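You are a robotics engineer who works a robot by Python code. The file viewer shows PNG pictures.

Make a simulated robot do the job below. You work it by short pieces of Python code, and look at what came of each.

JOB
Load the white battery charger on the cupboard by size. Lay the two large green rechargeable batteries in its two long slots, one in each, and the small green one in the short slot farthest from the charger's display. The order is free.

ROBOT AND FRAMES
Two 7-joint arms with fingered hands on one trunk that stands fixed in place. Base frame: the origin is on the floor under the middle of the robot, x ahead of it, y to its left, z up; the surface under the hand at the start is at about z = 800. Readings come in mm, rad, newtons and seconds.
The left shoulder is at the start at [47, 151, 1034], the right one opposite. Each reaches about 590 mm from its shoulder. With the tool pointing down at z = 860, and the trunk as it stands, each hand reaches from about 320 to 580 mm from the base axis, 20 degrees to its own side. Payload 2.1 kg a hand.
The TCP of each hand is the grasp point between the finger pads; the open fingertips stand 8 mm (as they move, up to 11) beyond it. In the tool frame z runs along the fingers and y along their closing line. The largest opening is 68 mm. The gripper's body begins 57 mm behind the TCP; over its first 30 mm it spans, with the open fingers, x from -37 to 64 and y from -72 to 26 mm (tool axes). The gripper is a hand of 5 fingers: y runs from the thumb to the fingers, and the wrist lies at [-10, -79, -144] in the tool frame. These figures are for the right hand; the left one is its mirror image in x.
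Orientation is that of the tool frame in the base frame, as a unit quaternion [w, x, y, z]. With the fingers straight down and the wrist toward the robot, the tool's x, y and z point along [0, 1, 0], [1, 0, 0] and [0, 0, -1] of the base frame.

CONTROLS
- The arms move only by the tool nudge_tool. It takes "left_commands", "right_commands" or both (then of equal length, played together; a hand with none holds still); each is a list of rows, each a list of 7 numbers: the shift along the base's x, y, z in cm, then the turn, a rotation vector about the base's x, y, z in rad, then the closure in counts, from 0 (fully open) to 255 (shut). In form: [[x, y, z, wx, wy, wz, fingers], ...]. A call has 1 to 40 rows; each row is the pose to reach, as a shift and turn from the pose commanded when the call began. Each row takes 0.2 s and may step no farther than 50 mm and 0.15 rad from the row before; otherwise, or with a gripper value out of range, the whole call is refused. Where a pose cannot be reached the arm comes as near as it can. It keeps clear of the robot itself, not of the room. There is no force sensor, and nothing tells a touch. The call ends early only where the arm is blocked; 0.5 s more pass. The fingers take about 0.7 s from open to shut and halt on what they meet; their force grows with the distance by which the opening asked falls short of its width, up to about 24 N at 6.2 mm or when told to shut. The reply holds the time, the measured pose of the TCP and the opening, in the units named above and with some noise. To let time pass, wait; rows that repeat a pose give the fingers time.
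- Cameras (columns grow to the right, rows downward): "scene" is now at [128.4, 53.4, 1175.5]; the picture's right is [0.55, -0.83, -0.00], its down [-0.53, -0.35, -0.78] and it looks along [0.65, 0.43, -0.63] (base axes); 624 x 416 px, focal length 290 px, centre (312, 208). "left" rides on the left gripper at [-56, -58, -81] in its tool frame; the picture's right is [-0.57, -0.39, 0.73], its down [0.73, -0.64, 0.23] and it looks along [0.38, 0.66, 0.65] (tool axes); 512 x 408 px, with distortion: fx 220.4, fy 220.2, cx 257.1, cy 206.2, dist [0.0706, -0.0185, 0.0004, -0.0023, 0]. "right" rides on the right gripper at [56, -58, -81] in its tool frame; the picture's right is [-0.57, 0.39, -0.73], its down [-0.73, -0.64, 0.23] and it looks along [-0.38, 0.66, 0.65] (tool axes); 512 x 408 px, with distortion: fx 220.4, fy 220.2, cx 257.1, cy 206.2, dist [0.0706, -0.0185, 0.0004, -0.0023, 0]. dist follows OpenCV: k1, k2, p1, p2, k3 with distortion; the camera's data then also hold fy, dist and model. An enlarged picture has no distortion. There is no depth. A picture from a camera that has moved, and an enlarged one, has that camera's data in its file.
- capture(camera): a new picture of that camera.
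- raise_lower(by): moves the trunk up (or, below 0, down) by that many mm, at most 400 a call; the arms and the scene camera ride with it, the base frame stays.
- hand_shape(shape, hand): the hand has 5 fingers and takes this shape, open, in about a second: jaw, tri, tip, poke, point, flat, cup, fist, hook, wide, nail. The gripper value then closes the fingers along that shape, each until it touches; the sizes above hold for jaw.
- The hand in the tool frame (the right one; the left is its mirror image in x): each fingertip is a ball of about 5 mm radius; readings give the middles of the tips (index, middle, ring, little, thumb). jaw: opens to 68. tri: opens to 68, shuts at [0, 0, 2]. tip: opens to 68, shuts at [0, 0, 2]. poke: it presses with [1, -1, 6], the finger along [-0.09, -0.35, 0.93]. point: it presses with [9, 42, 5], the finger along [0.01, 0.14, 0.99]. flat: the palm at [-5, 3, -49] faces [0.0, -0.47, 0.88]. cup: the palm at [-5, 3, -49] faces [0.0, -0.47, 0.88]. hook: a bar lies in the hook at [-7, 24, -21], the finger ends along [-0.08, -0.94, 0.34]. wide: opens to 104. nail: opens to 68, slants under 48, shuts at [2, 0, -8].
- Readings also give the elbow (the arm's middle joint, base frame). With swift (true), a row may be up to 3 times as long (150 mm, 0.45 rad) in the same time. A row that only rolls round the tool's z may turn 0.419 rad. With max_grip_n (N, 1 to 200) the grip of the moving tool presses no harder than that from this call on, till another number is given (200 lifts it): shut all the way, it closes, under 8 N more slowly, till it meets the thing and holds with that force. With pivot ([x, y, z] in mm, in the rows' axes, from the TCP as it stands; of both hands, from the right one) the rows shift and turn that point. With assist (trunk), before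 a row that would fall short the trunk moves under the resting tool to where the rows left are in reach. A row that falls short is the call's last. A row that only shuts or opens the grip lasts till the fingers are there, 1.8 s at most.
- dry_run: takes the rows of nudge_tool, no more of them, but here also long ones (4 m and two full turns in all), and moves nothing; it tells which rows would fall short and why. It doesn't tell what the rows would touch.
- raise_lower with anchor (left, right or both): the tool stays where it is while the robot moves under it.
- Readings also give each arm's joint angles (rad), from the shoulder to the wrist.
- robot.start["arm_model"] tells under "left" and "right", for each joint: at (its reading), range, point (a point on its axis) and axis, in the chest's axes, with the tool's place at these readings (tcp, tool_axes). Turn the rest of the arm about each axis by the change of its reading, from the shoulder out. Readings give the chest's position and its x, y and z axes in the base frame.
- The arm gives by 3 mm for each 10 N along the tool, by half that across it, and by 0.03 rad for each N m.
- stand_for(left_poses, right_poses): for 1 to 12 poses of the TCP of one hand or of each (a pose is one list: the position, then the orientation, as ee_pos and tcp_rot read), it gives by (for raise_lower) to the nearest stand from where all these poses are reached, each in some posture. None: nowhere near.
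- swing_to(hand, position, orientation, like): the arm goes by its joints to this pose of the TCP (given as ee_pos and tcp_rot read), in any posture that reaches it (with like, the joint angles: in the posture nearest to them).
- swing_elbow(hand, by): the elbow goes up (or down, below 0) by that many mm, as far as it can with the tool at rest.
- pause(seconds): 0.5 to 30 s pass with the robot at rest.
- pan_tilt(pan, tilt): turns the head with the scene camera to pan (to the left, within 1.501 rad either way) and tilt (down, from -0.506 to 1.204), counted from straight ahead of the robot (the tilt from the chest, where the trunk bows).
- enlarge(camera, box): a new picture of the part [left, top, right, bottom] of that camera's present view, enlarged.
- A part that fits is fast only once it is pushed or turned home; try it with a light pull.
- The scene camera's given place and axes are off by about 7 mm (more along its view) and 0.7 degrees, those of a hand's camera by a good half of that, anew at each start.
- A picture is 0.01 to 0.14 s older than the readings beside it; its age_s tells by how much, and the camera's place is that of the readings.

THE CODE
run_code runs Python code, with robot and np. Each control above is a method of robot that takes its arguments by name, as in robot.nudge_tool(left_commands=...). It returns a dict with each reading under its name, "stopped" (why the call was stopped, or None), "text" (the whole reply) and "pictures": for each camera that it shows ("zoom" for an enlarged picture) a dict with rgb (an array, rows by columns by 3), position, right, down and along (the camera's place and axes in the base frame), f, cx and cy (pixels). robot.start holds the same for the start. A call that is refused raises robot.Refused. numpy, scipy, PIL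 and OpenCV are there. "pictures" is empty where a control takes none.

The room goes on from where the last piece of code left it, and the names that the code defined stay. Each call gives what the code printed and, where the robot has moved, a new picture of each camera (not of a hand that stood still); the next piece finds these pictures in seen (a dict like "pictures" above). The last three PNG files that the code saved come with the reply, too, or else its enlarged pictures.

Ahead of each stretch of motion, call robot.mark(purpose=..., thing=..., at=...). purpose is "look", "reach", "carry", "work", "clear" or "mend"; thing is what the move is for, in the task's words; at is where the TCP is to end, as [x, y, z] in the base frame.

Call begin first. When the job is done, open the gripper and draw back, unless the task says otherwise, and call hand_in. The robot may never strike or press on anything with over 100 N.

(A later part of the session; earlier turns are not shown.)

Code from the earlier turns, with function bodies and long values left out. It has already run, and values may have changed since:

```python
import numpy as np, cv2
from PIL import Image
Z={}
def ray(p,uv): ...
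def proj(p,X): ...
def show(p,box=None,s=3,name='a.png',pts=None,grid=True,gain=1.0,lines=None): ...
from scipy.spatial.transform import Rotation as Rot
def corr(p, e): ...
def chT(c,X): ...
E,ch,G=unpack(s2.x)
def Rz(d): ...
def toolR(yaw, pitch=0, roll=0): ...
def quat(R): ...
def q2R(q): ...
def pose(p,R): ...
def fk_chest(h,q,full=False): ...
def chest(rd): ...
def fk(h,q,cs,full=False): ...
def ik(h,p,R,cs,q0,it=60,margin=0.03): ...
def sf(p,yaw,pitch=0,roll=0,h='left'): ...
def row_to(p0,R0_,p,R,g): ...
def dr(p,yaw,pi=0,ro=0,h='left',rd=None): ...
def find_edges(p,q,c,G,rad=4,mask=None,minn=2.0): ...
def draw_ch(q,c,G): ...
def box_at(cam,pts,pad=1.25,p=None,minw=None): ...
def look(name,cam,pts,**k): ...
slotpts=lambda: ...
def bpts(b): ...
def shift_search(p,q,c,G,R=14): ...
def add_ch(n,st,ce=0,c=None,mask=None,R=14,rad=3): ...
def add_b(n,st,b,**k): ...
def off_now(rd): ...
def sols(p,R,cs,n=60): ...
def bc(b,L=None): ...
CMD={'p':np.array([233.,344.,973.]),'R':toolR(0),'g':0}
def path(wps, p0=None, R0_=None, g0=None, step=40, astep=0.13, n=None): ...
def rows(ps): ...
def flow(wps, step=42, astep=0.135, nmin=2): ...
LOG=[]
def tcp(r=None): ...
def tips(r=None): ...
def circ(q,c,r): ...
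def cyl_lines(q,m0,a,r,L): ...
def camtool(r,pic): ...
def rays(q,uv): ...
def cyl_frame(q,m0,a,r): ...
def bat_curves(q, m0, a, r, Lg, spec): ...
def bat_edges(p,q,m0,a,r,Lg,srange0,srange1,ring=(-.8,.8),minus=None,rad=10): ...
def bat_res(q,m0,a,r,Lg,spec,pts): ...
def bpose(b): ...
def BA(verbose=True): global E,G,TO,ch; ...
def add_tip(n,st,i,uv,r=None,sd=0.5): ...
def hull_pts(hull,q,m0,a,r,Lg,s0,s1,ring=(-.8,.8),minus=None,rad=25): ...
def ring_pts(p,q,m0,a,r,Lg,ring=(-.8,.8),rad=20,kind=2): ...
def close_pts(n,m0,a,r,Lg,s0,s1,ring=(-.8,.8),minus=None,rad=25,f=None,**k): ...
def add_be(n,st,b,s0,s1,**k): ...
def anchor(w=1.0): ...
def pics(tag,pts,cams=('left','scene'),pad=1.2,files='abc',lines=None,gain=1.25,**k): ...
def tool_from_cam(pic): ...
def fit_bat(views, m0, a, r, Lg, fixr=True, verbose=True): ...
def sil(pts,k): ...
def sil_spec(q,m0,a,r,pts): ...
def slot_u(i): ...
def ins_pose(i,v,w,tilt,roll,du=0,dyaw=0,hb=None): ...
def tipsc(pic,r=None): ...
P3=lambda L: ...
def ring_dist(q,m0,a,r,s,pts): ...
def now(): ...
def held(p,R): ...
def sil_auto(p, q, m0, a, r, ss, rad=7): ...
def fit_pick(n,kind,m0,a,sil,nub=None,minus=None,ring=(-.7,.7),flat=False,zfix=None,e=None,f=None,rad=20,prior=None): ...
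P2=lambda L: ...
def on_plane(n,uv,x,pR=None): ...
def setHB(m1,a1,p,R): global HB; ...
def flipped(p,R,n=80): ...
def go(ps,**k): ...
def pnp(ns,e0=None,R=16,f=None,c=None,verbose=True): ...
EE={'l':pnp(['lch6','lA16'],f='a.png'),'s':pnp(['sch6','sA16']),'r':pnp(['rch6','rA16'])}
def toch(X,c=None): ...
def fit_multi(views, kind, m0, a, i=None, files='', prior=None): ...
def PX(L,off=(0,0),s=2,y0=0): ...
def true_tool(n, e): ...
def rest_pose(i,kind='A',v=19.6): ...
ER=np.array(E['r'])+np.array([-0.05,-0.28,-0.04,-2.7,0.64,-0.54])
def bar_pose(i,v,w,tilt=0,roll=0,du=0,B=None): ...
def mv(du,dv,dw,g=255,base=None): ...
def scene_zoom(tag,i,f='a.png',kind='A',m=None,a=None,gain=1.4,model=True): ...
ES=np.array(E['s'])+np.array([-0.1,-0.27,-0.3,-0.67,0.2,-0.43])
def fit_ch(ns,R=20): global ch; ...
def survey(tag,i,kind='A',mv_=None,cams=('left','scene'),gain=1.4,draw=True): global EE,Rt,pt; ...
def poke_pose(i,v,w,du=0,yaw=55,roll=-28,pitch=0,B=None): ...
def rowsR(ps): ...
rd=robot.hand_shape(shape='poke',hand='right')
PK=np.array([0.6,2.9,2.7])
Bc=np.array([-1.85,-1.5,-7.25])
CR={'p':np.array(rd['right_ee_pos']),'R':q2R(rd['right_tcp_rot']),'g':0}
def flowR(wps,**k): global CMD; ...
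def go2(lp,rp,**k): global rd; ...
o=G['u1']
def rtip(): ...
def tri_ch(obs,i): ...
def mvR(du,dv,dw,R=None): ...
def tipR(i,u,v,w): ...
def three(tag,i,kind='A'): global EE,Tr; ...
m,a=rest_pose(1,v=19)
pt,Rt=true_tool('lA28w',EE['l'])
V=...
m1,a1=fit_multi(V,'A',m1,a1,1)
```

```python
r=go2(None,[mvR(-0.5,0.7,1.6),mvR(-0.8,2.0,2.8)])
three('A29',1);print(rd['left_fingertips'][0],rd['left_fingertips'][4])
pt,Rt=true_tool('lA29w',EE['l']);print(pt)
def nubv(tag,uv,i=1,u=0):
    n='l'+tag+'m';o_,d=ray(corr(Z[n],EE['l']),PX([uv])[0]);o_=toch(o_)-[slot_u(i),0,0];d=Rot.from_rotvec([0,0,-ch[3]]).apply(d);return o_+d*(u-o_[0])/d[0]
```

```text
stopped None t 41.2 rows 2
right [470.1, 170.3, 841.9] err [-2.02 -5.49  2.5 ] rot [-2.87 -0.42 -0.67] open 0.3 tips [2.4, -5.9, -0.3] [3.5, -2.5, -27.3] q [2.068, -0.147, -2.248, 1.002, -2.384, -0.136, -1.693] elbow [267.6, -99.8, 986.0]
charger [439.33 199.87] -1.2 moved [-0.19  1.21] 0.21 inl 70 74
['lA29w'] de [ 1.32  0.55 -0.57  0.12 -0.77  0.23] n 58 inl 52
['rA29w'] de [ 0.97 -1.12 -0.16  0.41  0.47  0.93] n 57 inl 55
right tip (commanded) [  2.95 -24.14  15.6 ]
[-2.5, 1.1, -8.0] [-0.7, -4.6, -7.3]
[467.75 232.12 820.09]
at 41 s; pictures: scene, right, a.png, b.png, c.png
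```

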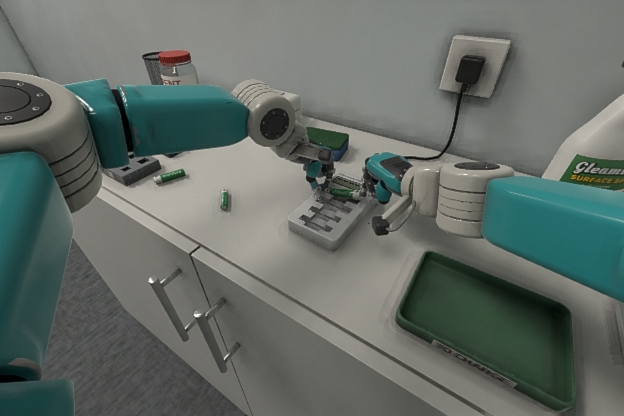

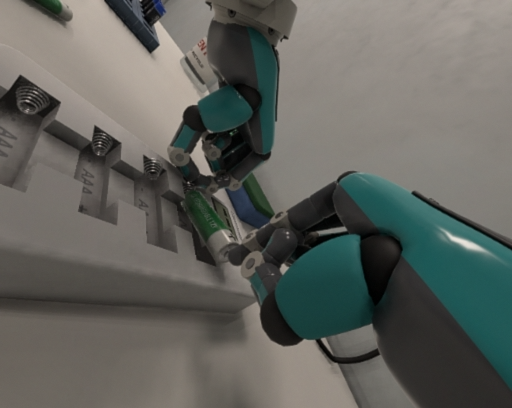

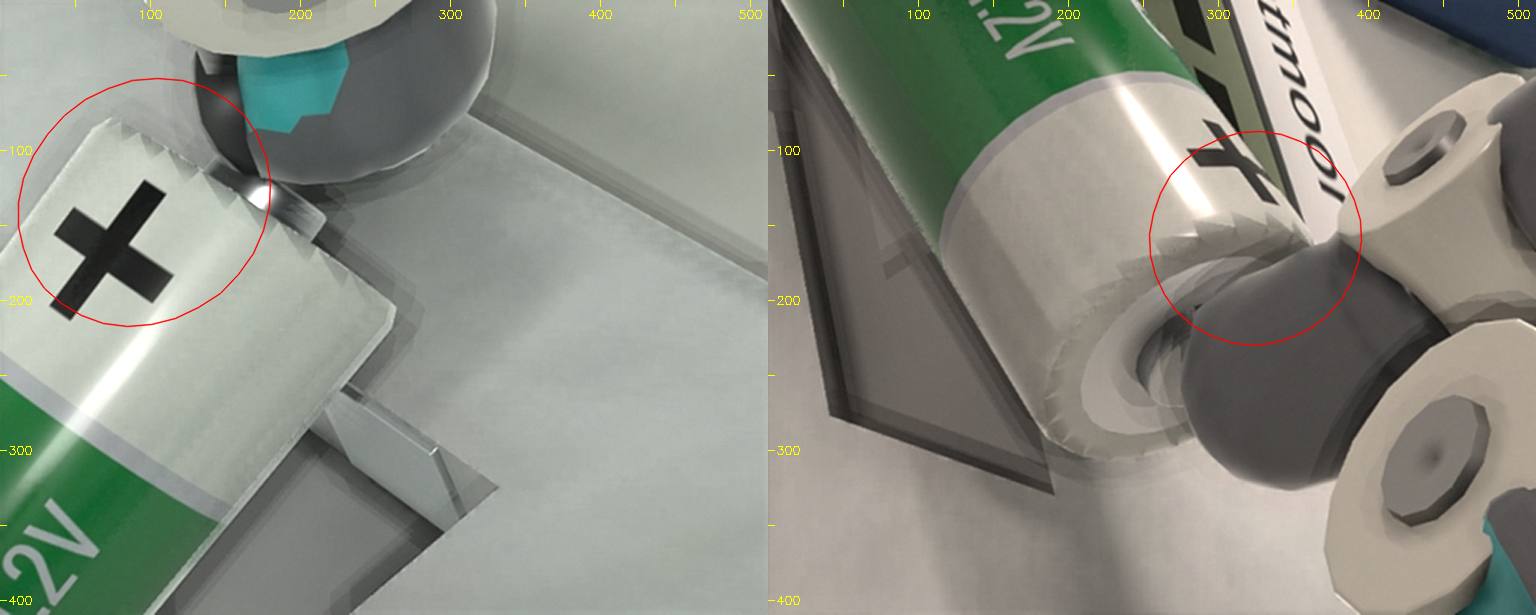

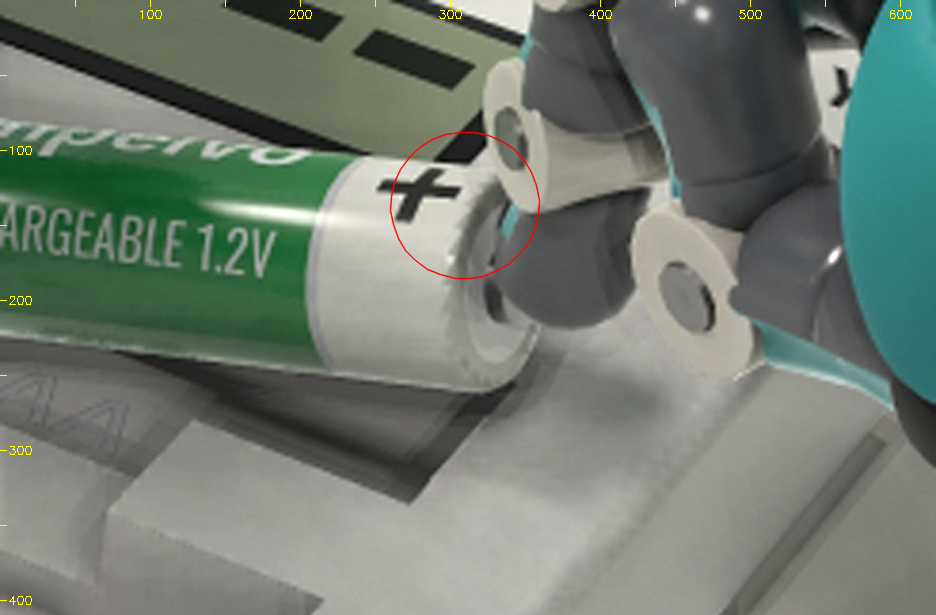

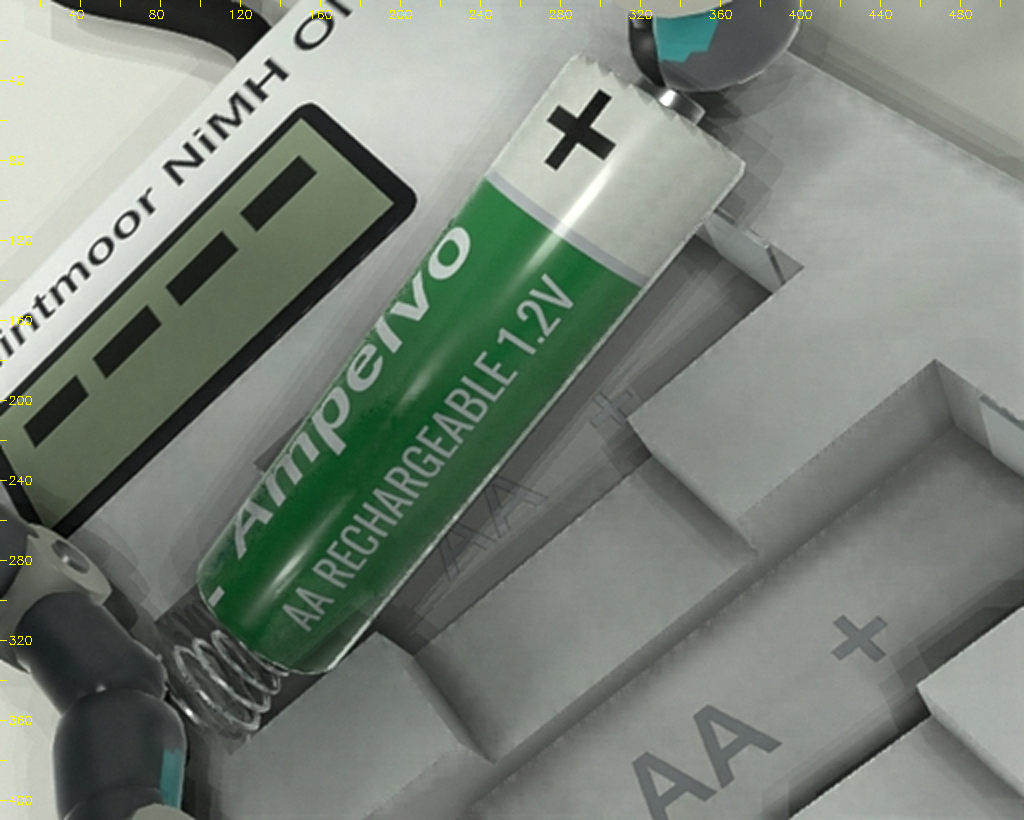

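```python
V=[dict(n='lA29m',e=EE['l'],sil=PX([(574,60),(486,180),(380,325),(204,560),(742,178),(645,285),(520,432),(380,597)]),nub=PX([(684,101)])[0],ring=(-.7,.7),minus=PX([(197,585),(215,622),(256,657),(295,672)])),
dict(n='sA29t',e=EE['s'],sil=PX([(150,133),(360,153),(100,345),(330,372),(460,390)],s=1.5),ring=(-.7,.7)),
dict(n='rA29t',e=EE['r'],sil=PX([(1133-768,0),(1200-768,88),(1310-768,235),(800-768,45),(938-768,262),(1050-768,440)],s=1.5),ring=(-.7,.7))]
m1,a1=fit_multi(V,'A',m1,a1,1)
def mvL(du,dv,dw,g=255): return mv(du,dv,dw,g)
r=go2([mvL(0,-1.2,-0.4),mvL(0,-2.5,-0.8)],[mvR(0,1.2,-0.3),mvR(0,2.5,-0.7)])
three('A30',1);print(rd['left_fingertips'][0],rd['left_fingertips'][4])
pt,Rt=true_tool('lA30w',EE['l']);print(pt)
```

```text
res max 5.9 rms 1.3 sd [0.11 0.06 0.09] [0.31 0.28]
slot 1 minus [ 1.7  19.59 -2.  ] plus [  2.09 -28.2   11.62] tilt 15.9 yaw 0.5
stopped None t 42.1 rows 2
left [468.5, 231.3, 819.2] err [0.47 4.1  1.78] rot [ 1.22 -2.45  7.46] open 0.1 tips [-2.5, 1.1, -8.0] [-0.7, -4.6, -7.3] q [-0.892, 2.159, 0.951, 1.464, 1.766, -0.731, 0.48] elbow [190.1, 319.2, 987.3]
right [472.5, 171.2, 841.8] err [ 0.32 -7.09  3.1 ] rot [-3.37 -2.28 -1.2 ] open 0.3 tips [2.7, -8.1, -2.2] [3.5, -2.5, -27.3] q [2.066, -0.161, -2.262, 0.981, -2.381, -0.145, -1.682] elbow [268.6, -96.8, 982.1]
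charger [439.44 199.97] -1.2 moved [0.11 0.09] -0.0 inl 71 75
['lA30w'] de [-1.53  0.18  0.73  0.04 -0.35 -1.91] n 55 inl 51
['rA30w'] de [-0.95  0.81  0.31 -0.55 -1.37  0.17] n 58 inl 54
right tip (commanded) [  2.85 -21.73  14.9 ]
[-2.5, 1.1, -8.0] [-0.7, -4.6, -7.3]
[467.81 231.3  820.12]
at 42 s; pictures: scene, a.png, b.png, c.png
```

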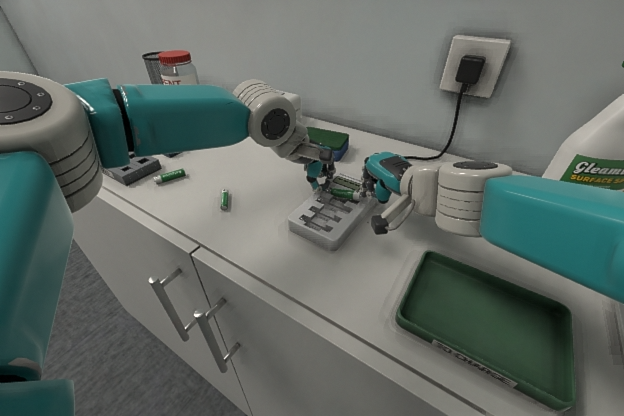

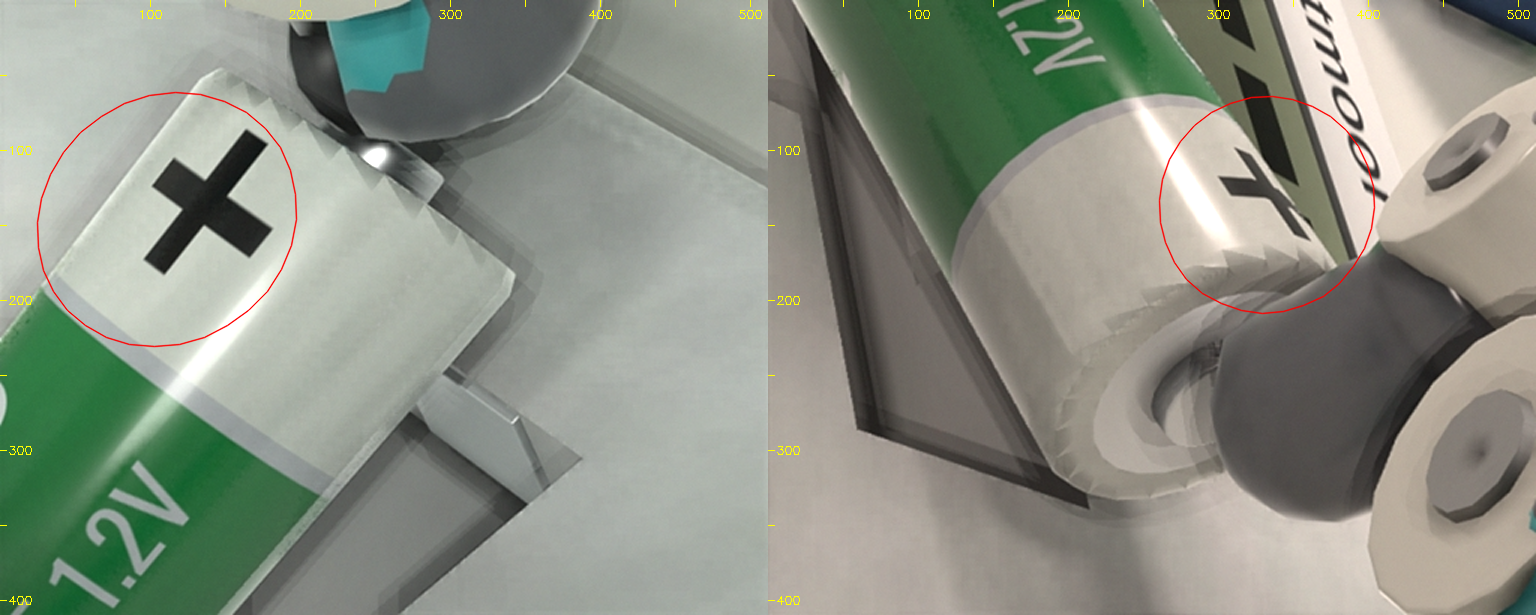

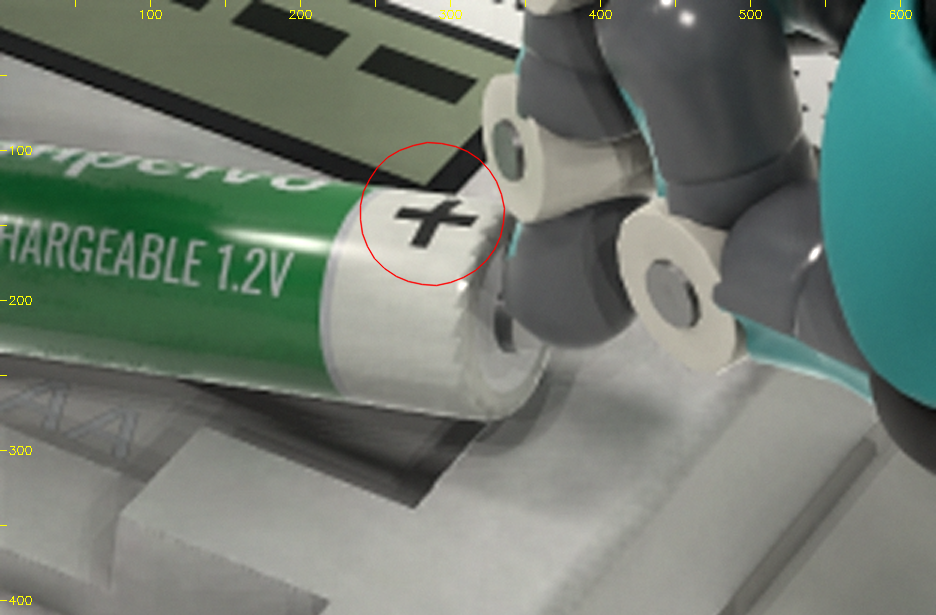

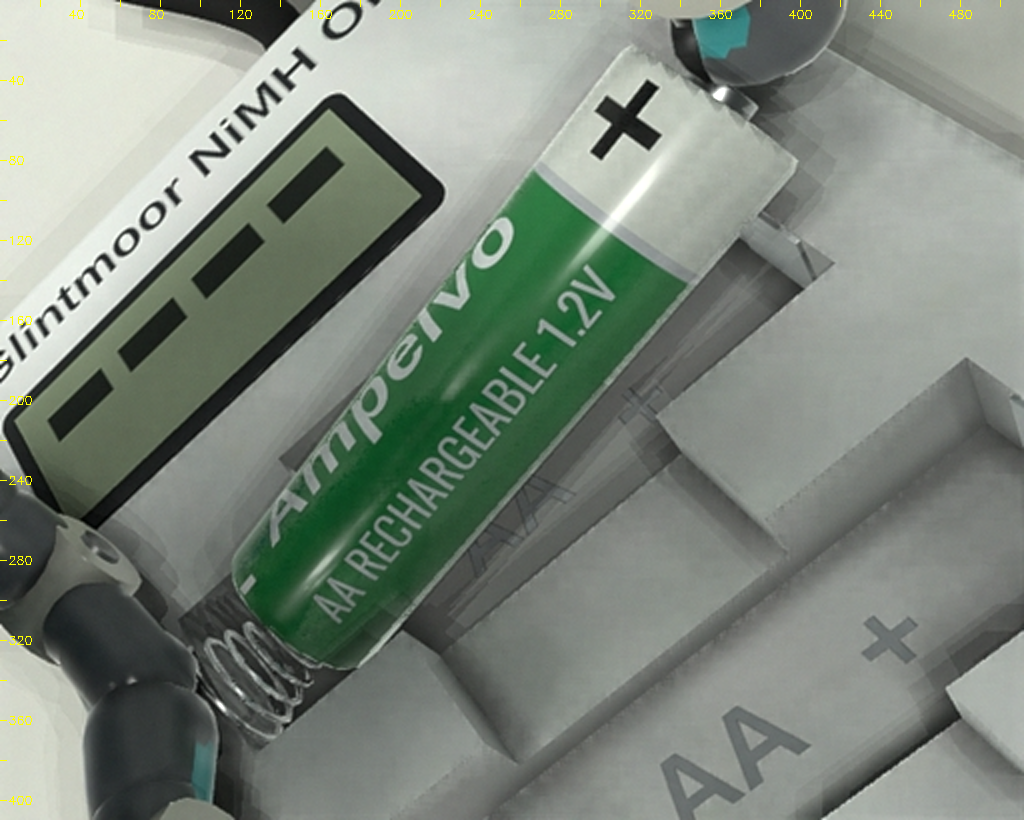

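```python
look('lA30s','left',chT(ch,[[o+9,29,0],[o-9,12,5],[o-9,29,0],[o+9,12,5]]),pad=1.1,minw=40)
def rect(n,e,c,w,ur=(-12,12),vr=(8,34),s=24,i=1,gain=1.6):
    us=np.arange(ur[1],ur[0],-1/s);vs=np.arange(vr[1],vr[0],-1/s);U,V_=np.meshgrid(us,vs,indexing='ij')
    uv=proj(corr(Z[n],e),chT(c,np.stack([U.ravel()+slot_u(i),V_.ravel(),np.full(U.size,w)],1)))-.5
    im=cv2.remap(Z[n]['rgb'],uv[:,0].reshape(U.shape).astype(np.float32),uv[:,1].reshape(U.shape).astype(np.float32),cv2.INTER_CUBIC);im=np.clip(im*gain,0,255).astype(np.uint8).copy()
    for v in range(int(vr[0])+1,int(vr[1])):
        x=int((vr[1]-v)*s);cv2.line(im,(x,0),(x,10 if v%2 else 18),(255,255,0),1)
        if v%2==0: cv2.putText(im,str(v),(x-8,32),0,0.45,(255,255,0),1)
    return im
c25=np.array([439.67,196.57,ch[2],np.radians(-1.02)]);c28=np.array([439.52,198.66,ch[2],np.radians(-1.41)])
e25=pnp(['lA25w','lA25'],c=c25);e28=pnp('lA28w',c=c28)
Image.fromarray(np.concatenate([rect('lA25m',e25,c25,0),rect('lA28s',e28,c28,0),rect('lA30s',EE['l'],ch,0)],1)).save('a.png')
scene_zoom('A30',1,'b.png',model=False)
```

```text
['lA25w', 'lA25'] de [ 0.54 -1.41 -1.01 -2.56 -0.73 -0.14] n 93 inl 88
['lA28w'] de [ 0.91 -0.3  -0.08 -3.56 -1.4   2.69] n 60 inl 55
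at 42 s; pictures: a.png, b.png
```

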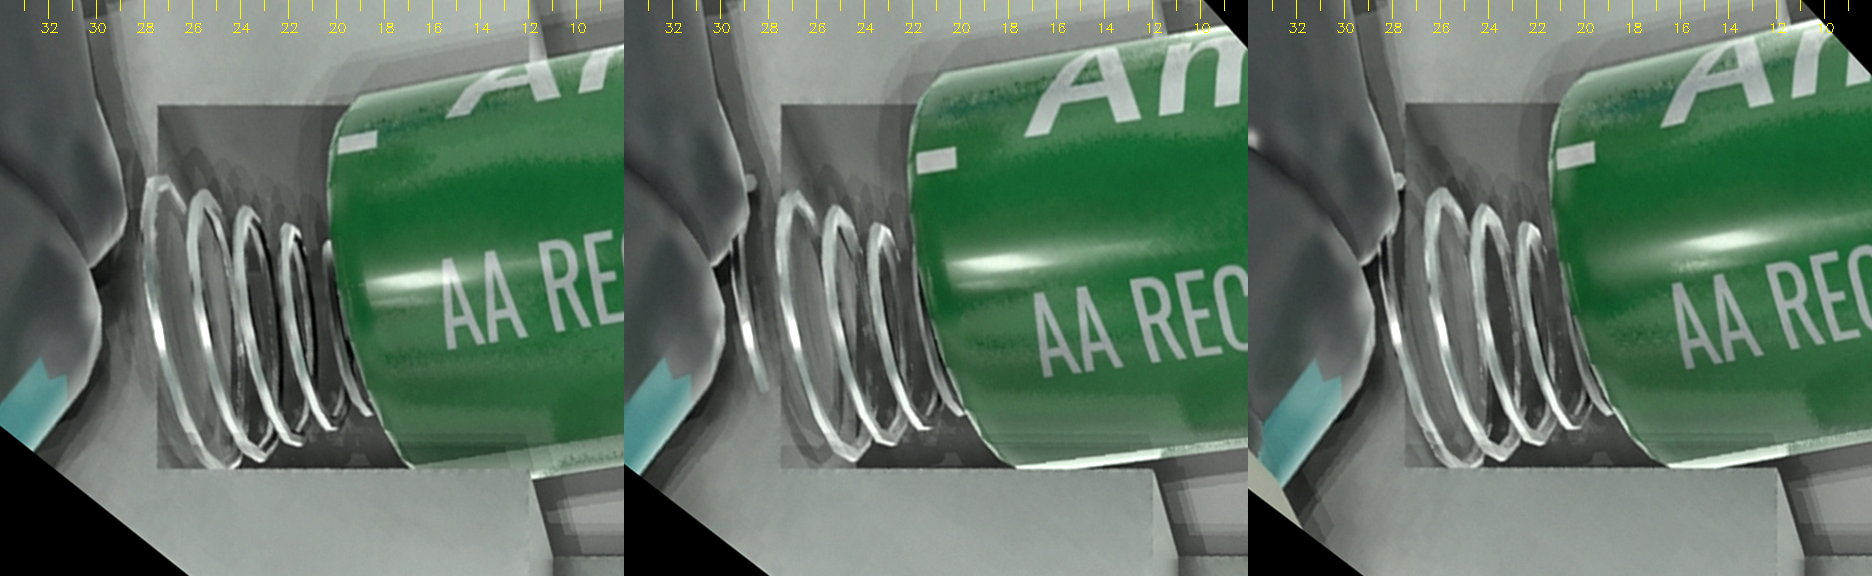

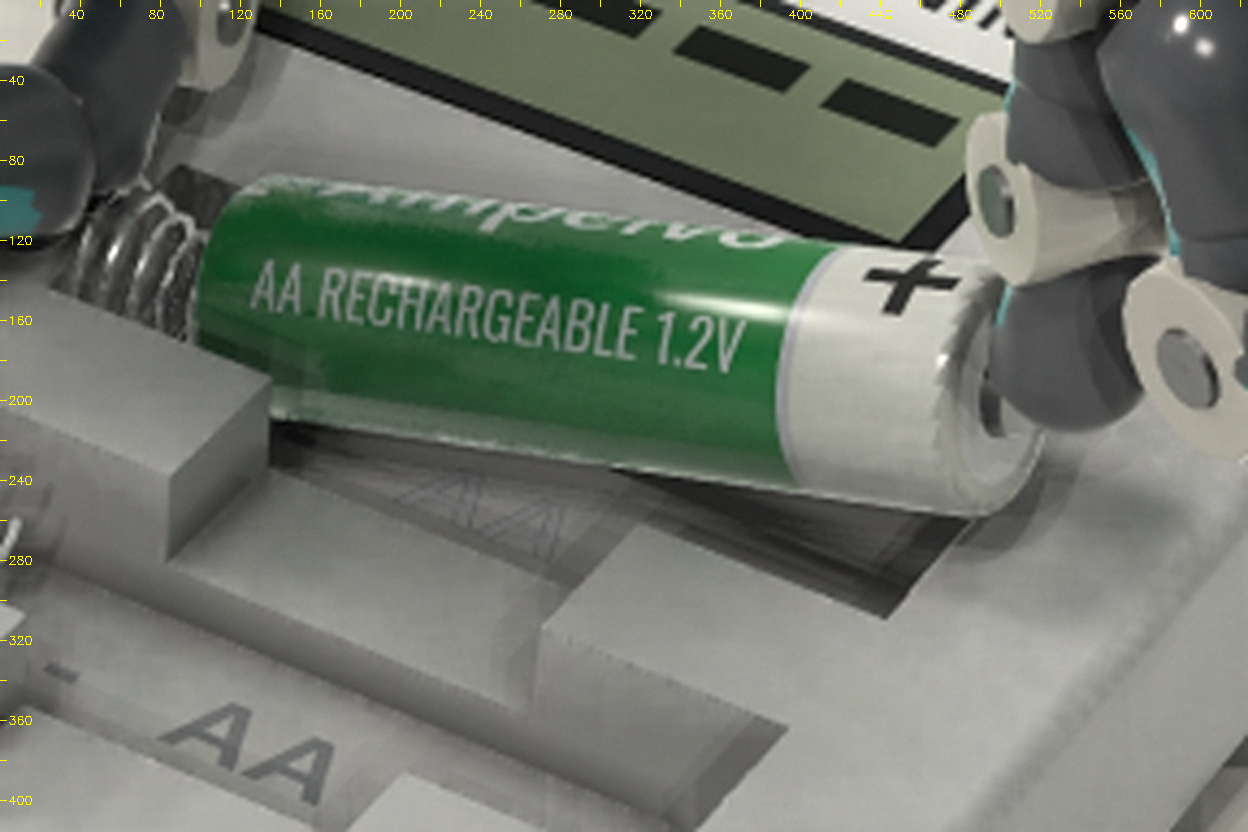

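```python
chs={'A25':(439.67,196.57,-1.02),'A26':(439.62,196.65,-1.03),'A27':(439.77,197.45,-1.26),'A28':(439.52,198.66,-1.41),'A29':(439.33,199.87,-1.2),'A30':(439.44,199.97,-1.2)}
for k,L in zip(chs,LOG[-6:]):
    c=np.array([chs[k][0],chs[k][1],ch[2],np.radians(chs[k][2])]);n='r'+k+'w';e=pnp(n,c=c,R=25,verbose=False);q=corr(Z[n],e)
    el=pnp('l'+k+'w',c=c,verbose=False);ql=corr(Z['l'+k+'w'],el)
    print(k,'Rcam true',q['position'],'given',Z[n]['position'],'read',L['right_ee_pos'],'| Lcam true',ql['position'],'given',Z['l'+k+'w']['position'],'chest',L['chest position'],L['right_fingertips'][0])
print(CR['p'])
print(rd['text'])
```

```text
A25 Rcam true [372.42  98.03 880.6 ] given [369.2  93.8 878.4] read [464.2, 145.7, 841.7] | Lcam true [406.   194.45 911.15] given [408.3 194.3 908.8] chest [46.5, 0.0, 935.8] [2.5, 0.3, 1.3]
A26 Rcam true [376.61 109.6  877.8 ] given [374.3 106.6 875.8] read [468.1, 159.6, 840.5] | Lcam true [406.02 194.4  911.03] given [408.3 194.3 908.7] chest [45.9, 1.0, 937.4] [2.5, 0.3, 1.3]
A27 Rcam true [376.37 117.34 876.73] given [372.2 113.9 875. ] read [467.2, 166.9, 839.9] | Lcam true [406.23 195.14 911.05] given [408.6 195.7 909.4] chest [47.2, 1.9, 932.4] [2.6, -4.8, -0.9]
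A28 Rcam true [379.98 119.97 877.06] given [376.5 116.7 876.1] read [471.1, 168.5, 838.0] | Lcam true [406.07 196.06 911.06] given [408.5 195.1 910. ] chest [47.1, 1.8, 932.5] [3.3, -6.5, -0.2]
A29 Rcam true [379.61 120.98 880.7 ] given [376.3 117.3 878.3] read [470.1, 170.3, 841.9] | Lcam true [405.54 197.18 910.94] given [409.3 196.9 910.5] chest [46.3, 1.3, 937.0] [2.4, -5.9, -0.3]
A30 Rcam true [380.69 122.47 880.52] given [377.2 118.9 879.4] read [472.5, 171.2, 841.8] | Lcam true [405.59 196.34 910.89] given [408.3 194.6 910.1] chest [46.0, 1.4, 936.9] [2.7, -8.1, -2.2]
[472.18 178.29 838.7 ]
time: 42.1
left_ee_pos: [468.5, 231.3, 819.2]
left_tcp_rot: [0.074, 0.707, 0.7, -0.073]
left_opening: 0.1
left_shape: nail
left_fingertips: [[-2.5, 1.1, -8.0], [6.8, -0.1, -39.4], [17.4, -2.2, -42.9], [23.5, -3.6, -47.3], [-0.7, -4.6, -7.3]]
left_joint angles: [-0.892, 2.159, 0.951, 1.464, 1.766, -0.731, 0.48]
left_elbow: [190.1, 319.2, 987.3]
right_ee_pos: [472.5, 171.2, 841.8]
right_tcp_rot: [0.073, 0.249, 0.929, 0.265]
right_opening: 0.3
right_shape: poke
right_fingertips: [[2.7, -8.1, -2.2], [-5.8, -2.5, -31.7], [-15.7, -3.7, -37.0], [-23.7, -4.9, -40.6], [3.5, -2.5, -27.3]]
right_joint angles: [2.066, -0.161, -2.262, 0.981, -2.381, -0.145, -1.682]
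right_elbow: [268.6, -96.8, 982.1]
left joints allow a turn about the tool's z of: [1.047, -1.396]
right joints allow a turn about the tool's z of: [1.396, -0.349]
trunk travel left (down, up): [-174.0, 729.0]
chest position: [46.0, 1.4, 936.9]
chest axes: [[0.982, -0.0002, -0.1888], [0.0, 1.0, -0.0011], [0.1888, 0.0011, 0.982]]
head pan, tilt: [0.585, 0.679]
at 42 s; pictures: none, as the robot has not moved
```

```python
robot.mark(purpose='mend',thing='white battery charger',at=[float(v) for v in bar_pose(1,44.6,-1.5,12)[0]])
lp=[bar_pose(1,31,1.5,12)+(255,),bar_pose(1,33.5,2.5,12)+(255,),bar_pose(1,35,8,12)+(255,),bar_pose(1,42,8,12)+(255,),bar_pose(1,47,4,12)+(255,),bar_pose(1,46.5,-1.5,12)+(255,),bar_pose(1,45,-1.5,12)+(255,)]
rp=[tipR(1,1.5,-28,14),tipR(1,0.5,-33,14),tipR(1,0.5,-35,14.3)]
r=go2(lp,rp)
EE['l']=np.array(E['l'])+[0.7,0,0,0,0,0]
three('A31',1)
pt,Rt=true_tool('lA31w',EE['l']);print(pt,CMD['p'],(toch(np.array([pt+Rt@np.array(rd['left_fingertips'][j]) for j in (0,4)]))-[o,0,0]).ravel())
```

```text
stopped None t 44.4 rows 7
left [468.7, 247.0, 818.6] err [0.37 2.33 3.68] rot [-1.63 -5.83  5.93] open 0.1 tips [-2.5, 1.1, -8.0] [-0.9, -4.5, -9.1] q [-0.909, 2.142, 0.965, 1.412, 1.817, -0.74, 0.386] elbow [188.8, 324.3, 983.6]
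right [469.1, 162.7, 839.4] err [-0.45 -2.37  1.3 ] rot [-0.16  2.26  2.4 ] open 0.3 tips [1.6, 0.5, 2.2] [4.6, -2.2, -27.5] q [2.053, -0.084, -2.19, 1.077, -2.4, -0.098, -1.747] elbow [273.1, -113.0, 983.7]
charger [437.79 204.31] -2.14 moved [-1.65  4.34] -0.94 inl 48 54
['lA31w'] de [  2.87   3.31   0.32  43.09  -1.78 -14.46] n 30 inl 26
['rA31w'] de [ 0.48  1.39 -2.2   0.96  0.01  0.8 ] n 69 inl 65
right tip (commanded) [  2.88 -38.83  14.3 ]
[471.62 242.63 816.41] [468.33 244.67 814.92] [ 6.7  39.01  0.91  1.06 40.77  1.39]
at 44 s; pictures: scene, right, left, a.png, b.png, c.png
```

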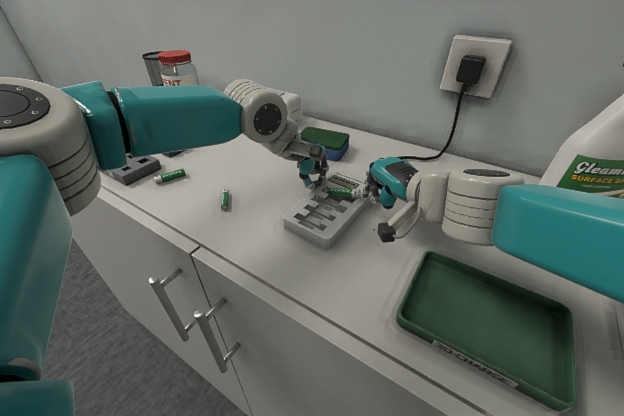

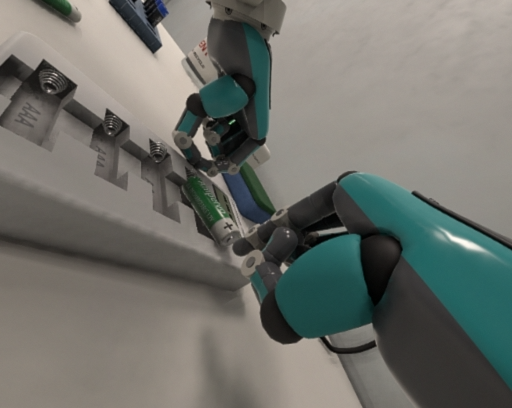

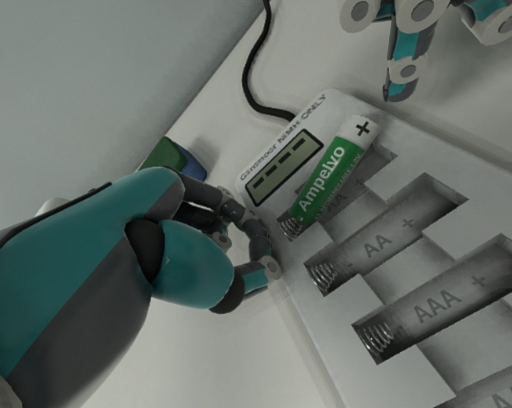

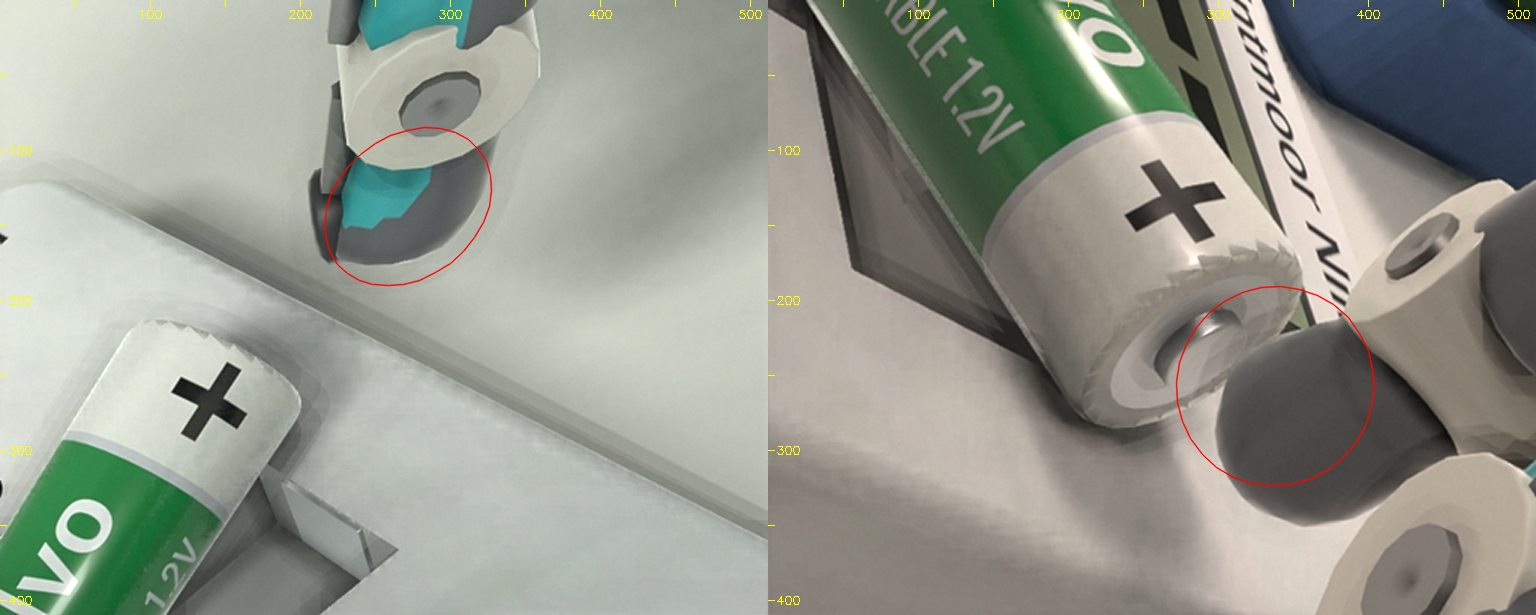

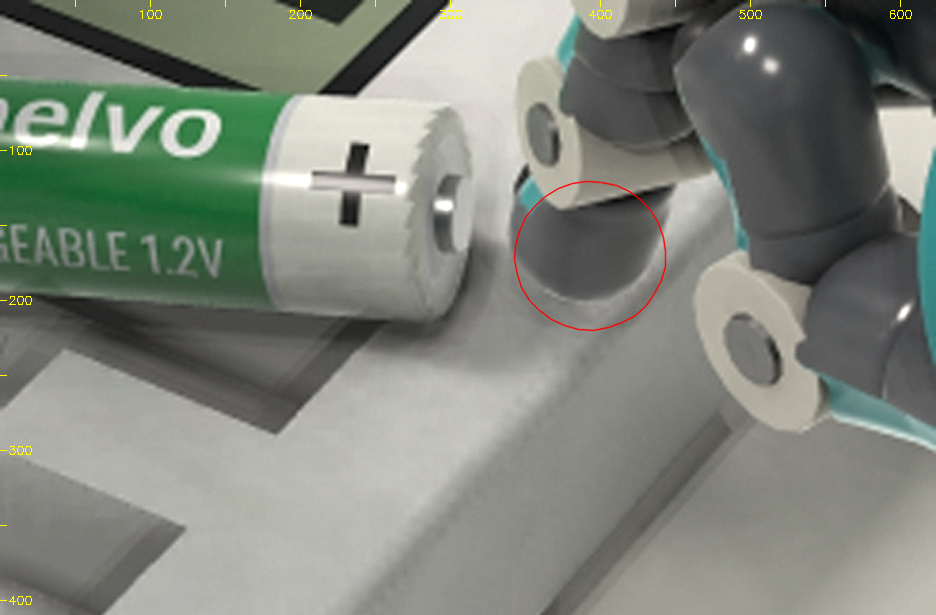

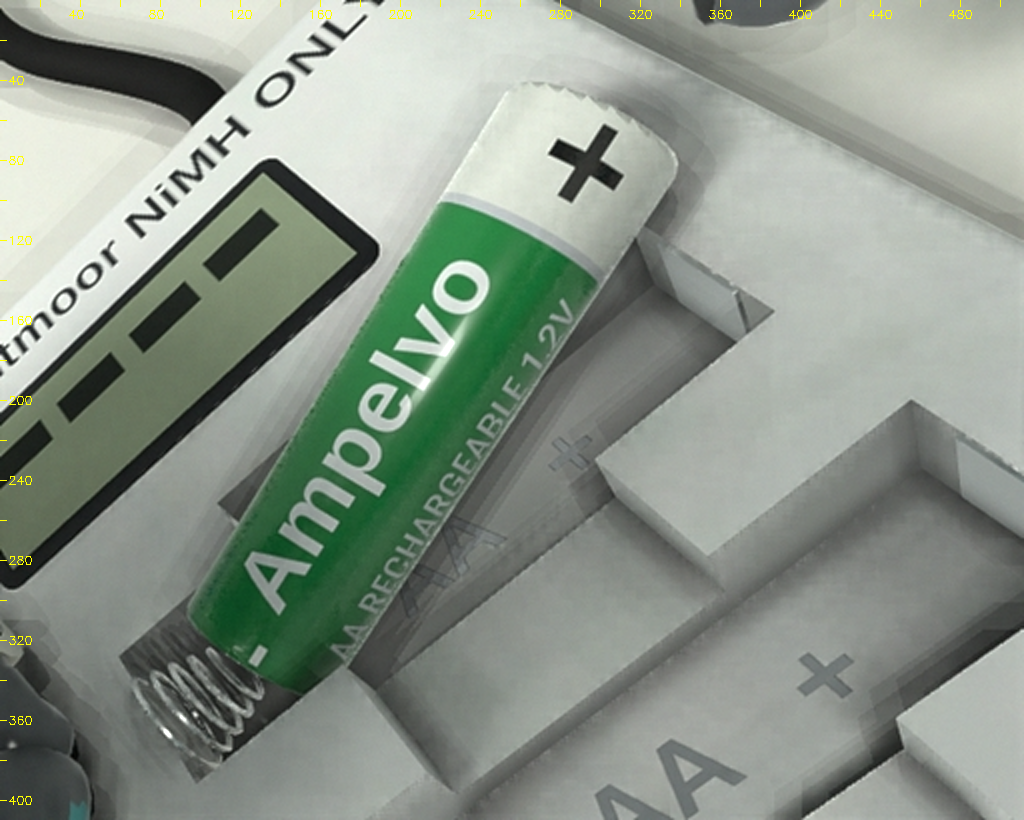

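```python
print(G, E, ES, ER, Bc, PK)
for c,f in zip(['scene','left','right'],'abc'):
    r=robot.capture(camera=c); Z['full_'+c]=r['pictures'][c]; show(Z['full_'+c],s=2,name=f+'.png',grid=False,gain=1.2)
print(r['text'])
```

```text
{'u1': 26.45019605547752, 'u3': -24.455838057833372, 'u4': -47.42286315865612, 'wA': 15.07630762688092, 'wB': 11.411593548879406, 'LA': 54.874768790470064, 'LB': 48.894016388982045, 'vB': -0.0030204283698962546, 'c0': 11.952737012844148, 'c1': -12.00591552495959, 'co1': 5.784616527966682, 'co4': 5.800839529994368, 'dc': 6.162640949389918, 'dA': 9.746320798914088, 'dB': 9.751522098767634} {'s': array([ 0.94, -8.13, -6.94, -5.53, 12.28,  1.68]), 'l': array([-1.25,  2.08, -2.08, -0.24,  1.7 ,  1.41]), 'r': array([  1.36,  -0.71,   3.86, -13.4 ,   0.46,   3.4 ])} [ 0.84 -8.4  -7.24 -6.2  12.48  1.25] [  1.31  -0.99   3.82 -16.1    1.1    2.86] [-1.85 -1.5  -7.25] [0.6 2.9 2.7]
taken
at 44 s; pictures: a.png, b.png, c.png
```

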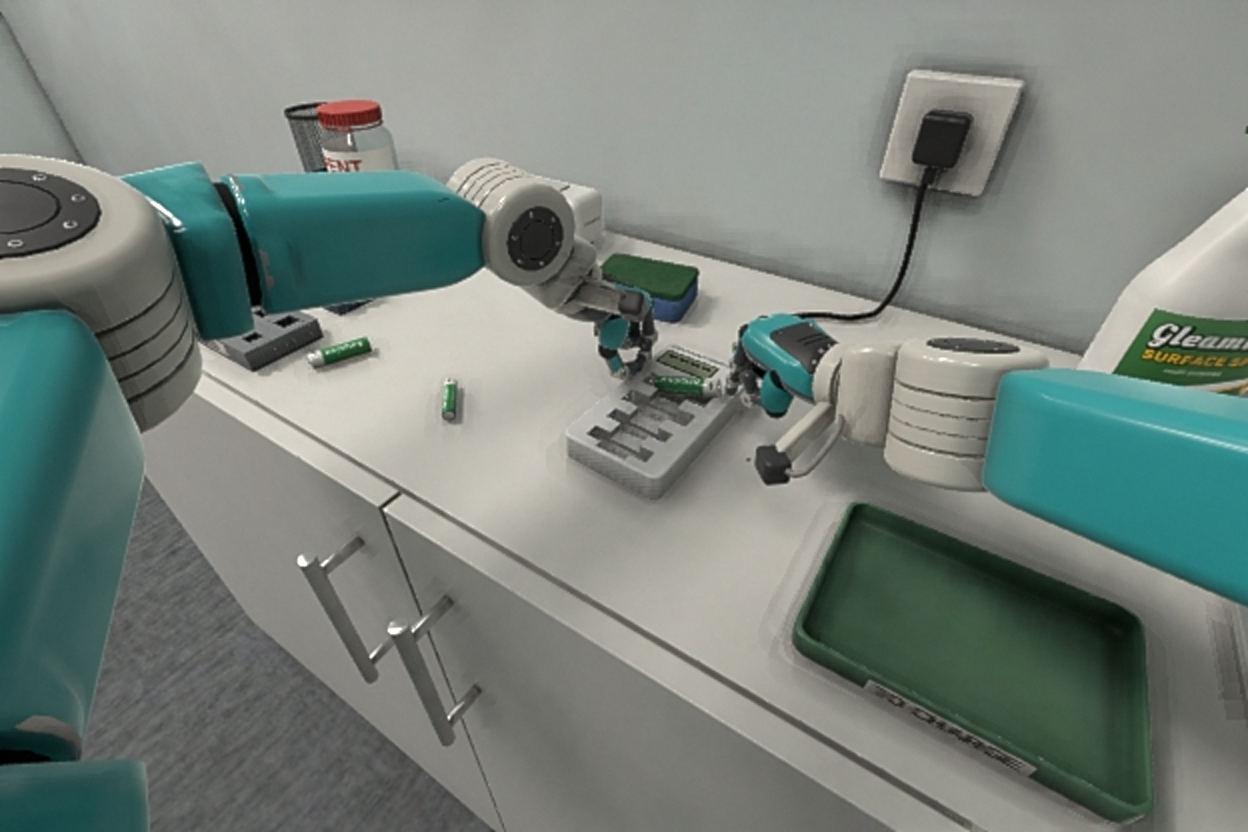

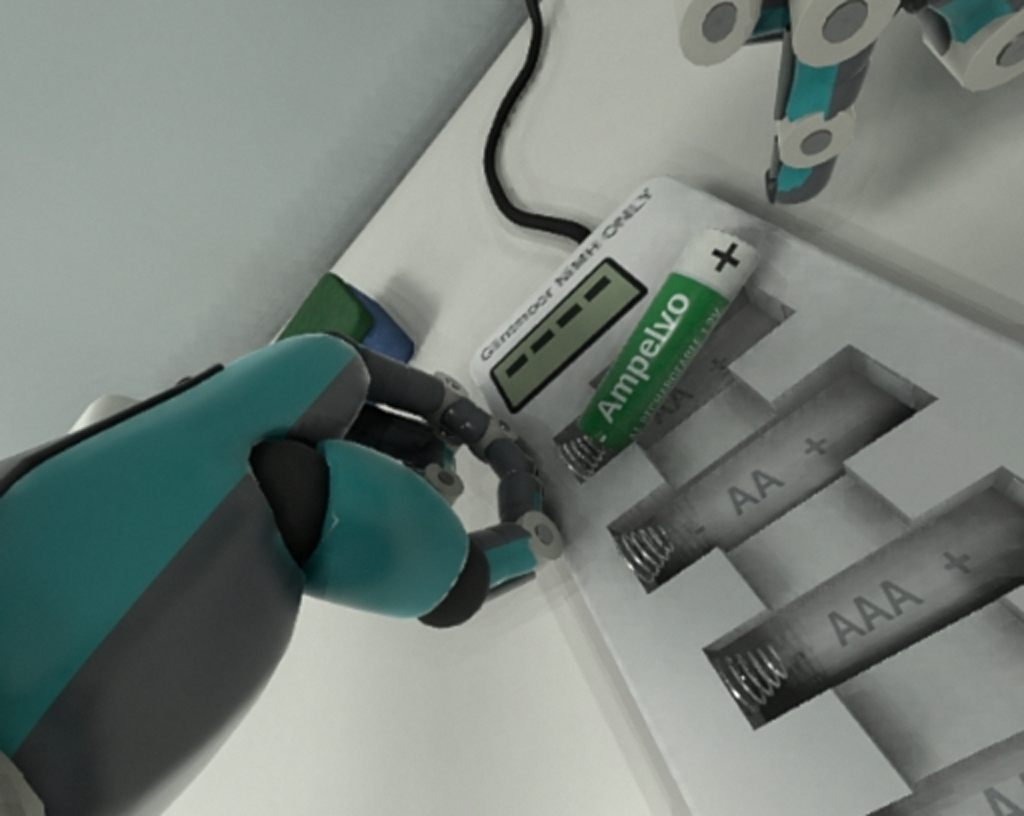

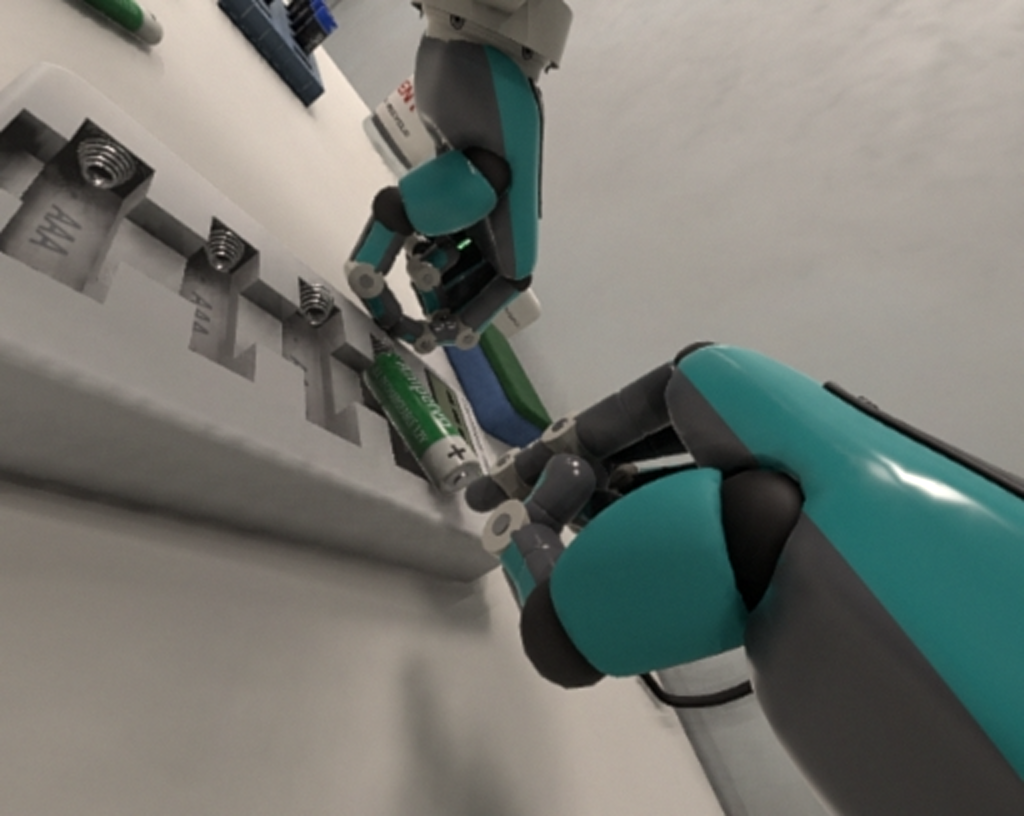

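```python
look('s32w','scene',slotpts(),pad=1.15);fit_ch(['s32w'],R=25)
show(Z['s32w'],s=2,name='a.png',gain=1.3,lines=draw_ch(corr(Z['s32w'],ES),ch,G))
o=slot_u(1)
look('l32w','left',chT(ch,[[o+20,28,0],[o+20,-28,0],[o-55,28,0],[o-55,-28,0]]),pad=1.1);EE['l']=pnp('l32w',e0=E['l'],R=30,f='b.png')
look('r32w','right',slotpts(),pad=1.1);EE['r']=pnp('r32w',e0=ER,R=30,f='c.png')
print(EE)
pt,Rt=true_tool('l32w',EE['l']);print(pt,pt-CMD['p'],Rot.from_matrix(Rt@CMD['R'].T).as_rotvec()*1e3)
print('tips',np.array([toch(pt+Rt@np.array(t))-[o,0,0] for t in rd['left_fingertips']]))
```

```text
charger [437.91 207.8 ] -2.24 moved [0.12 3.49] -0.09 inl 73 76
['l32w'] de [ 0.7   0.3  -1.8  -2.63 -1.57  0.89] n 57 inl 54
['r32w'] de [-0.69 -1.99  0.74  2.52  2.62  3.18] n 68 inl 65
{'s': array([ 0.84, -8.4 , -7.24, -6.2 , 12.48,  1.25]), 'r': array([  0.62,  -2.98,   4.57, -13.58,   3.72,   6.03]), 'l': array([-0.55,  2.38, -3.88, -2.88,  0.13,  2.3 ])}
[469.48 245.72 819.4 ] [1.15 1.05 4.48] [ 1.69 -2.84  7.28]
tips [[ 4.72 38.36  3.85]
 [ 3.04 53.9  32.65]
 [ 0.66 64.93 33.89]
 [-0.93 71.77 36.93]
 [-0.93 40.01  4.58]]
at 44 s; pictures: a.png, b.png, c.png
```

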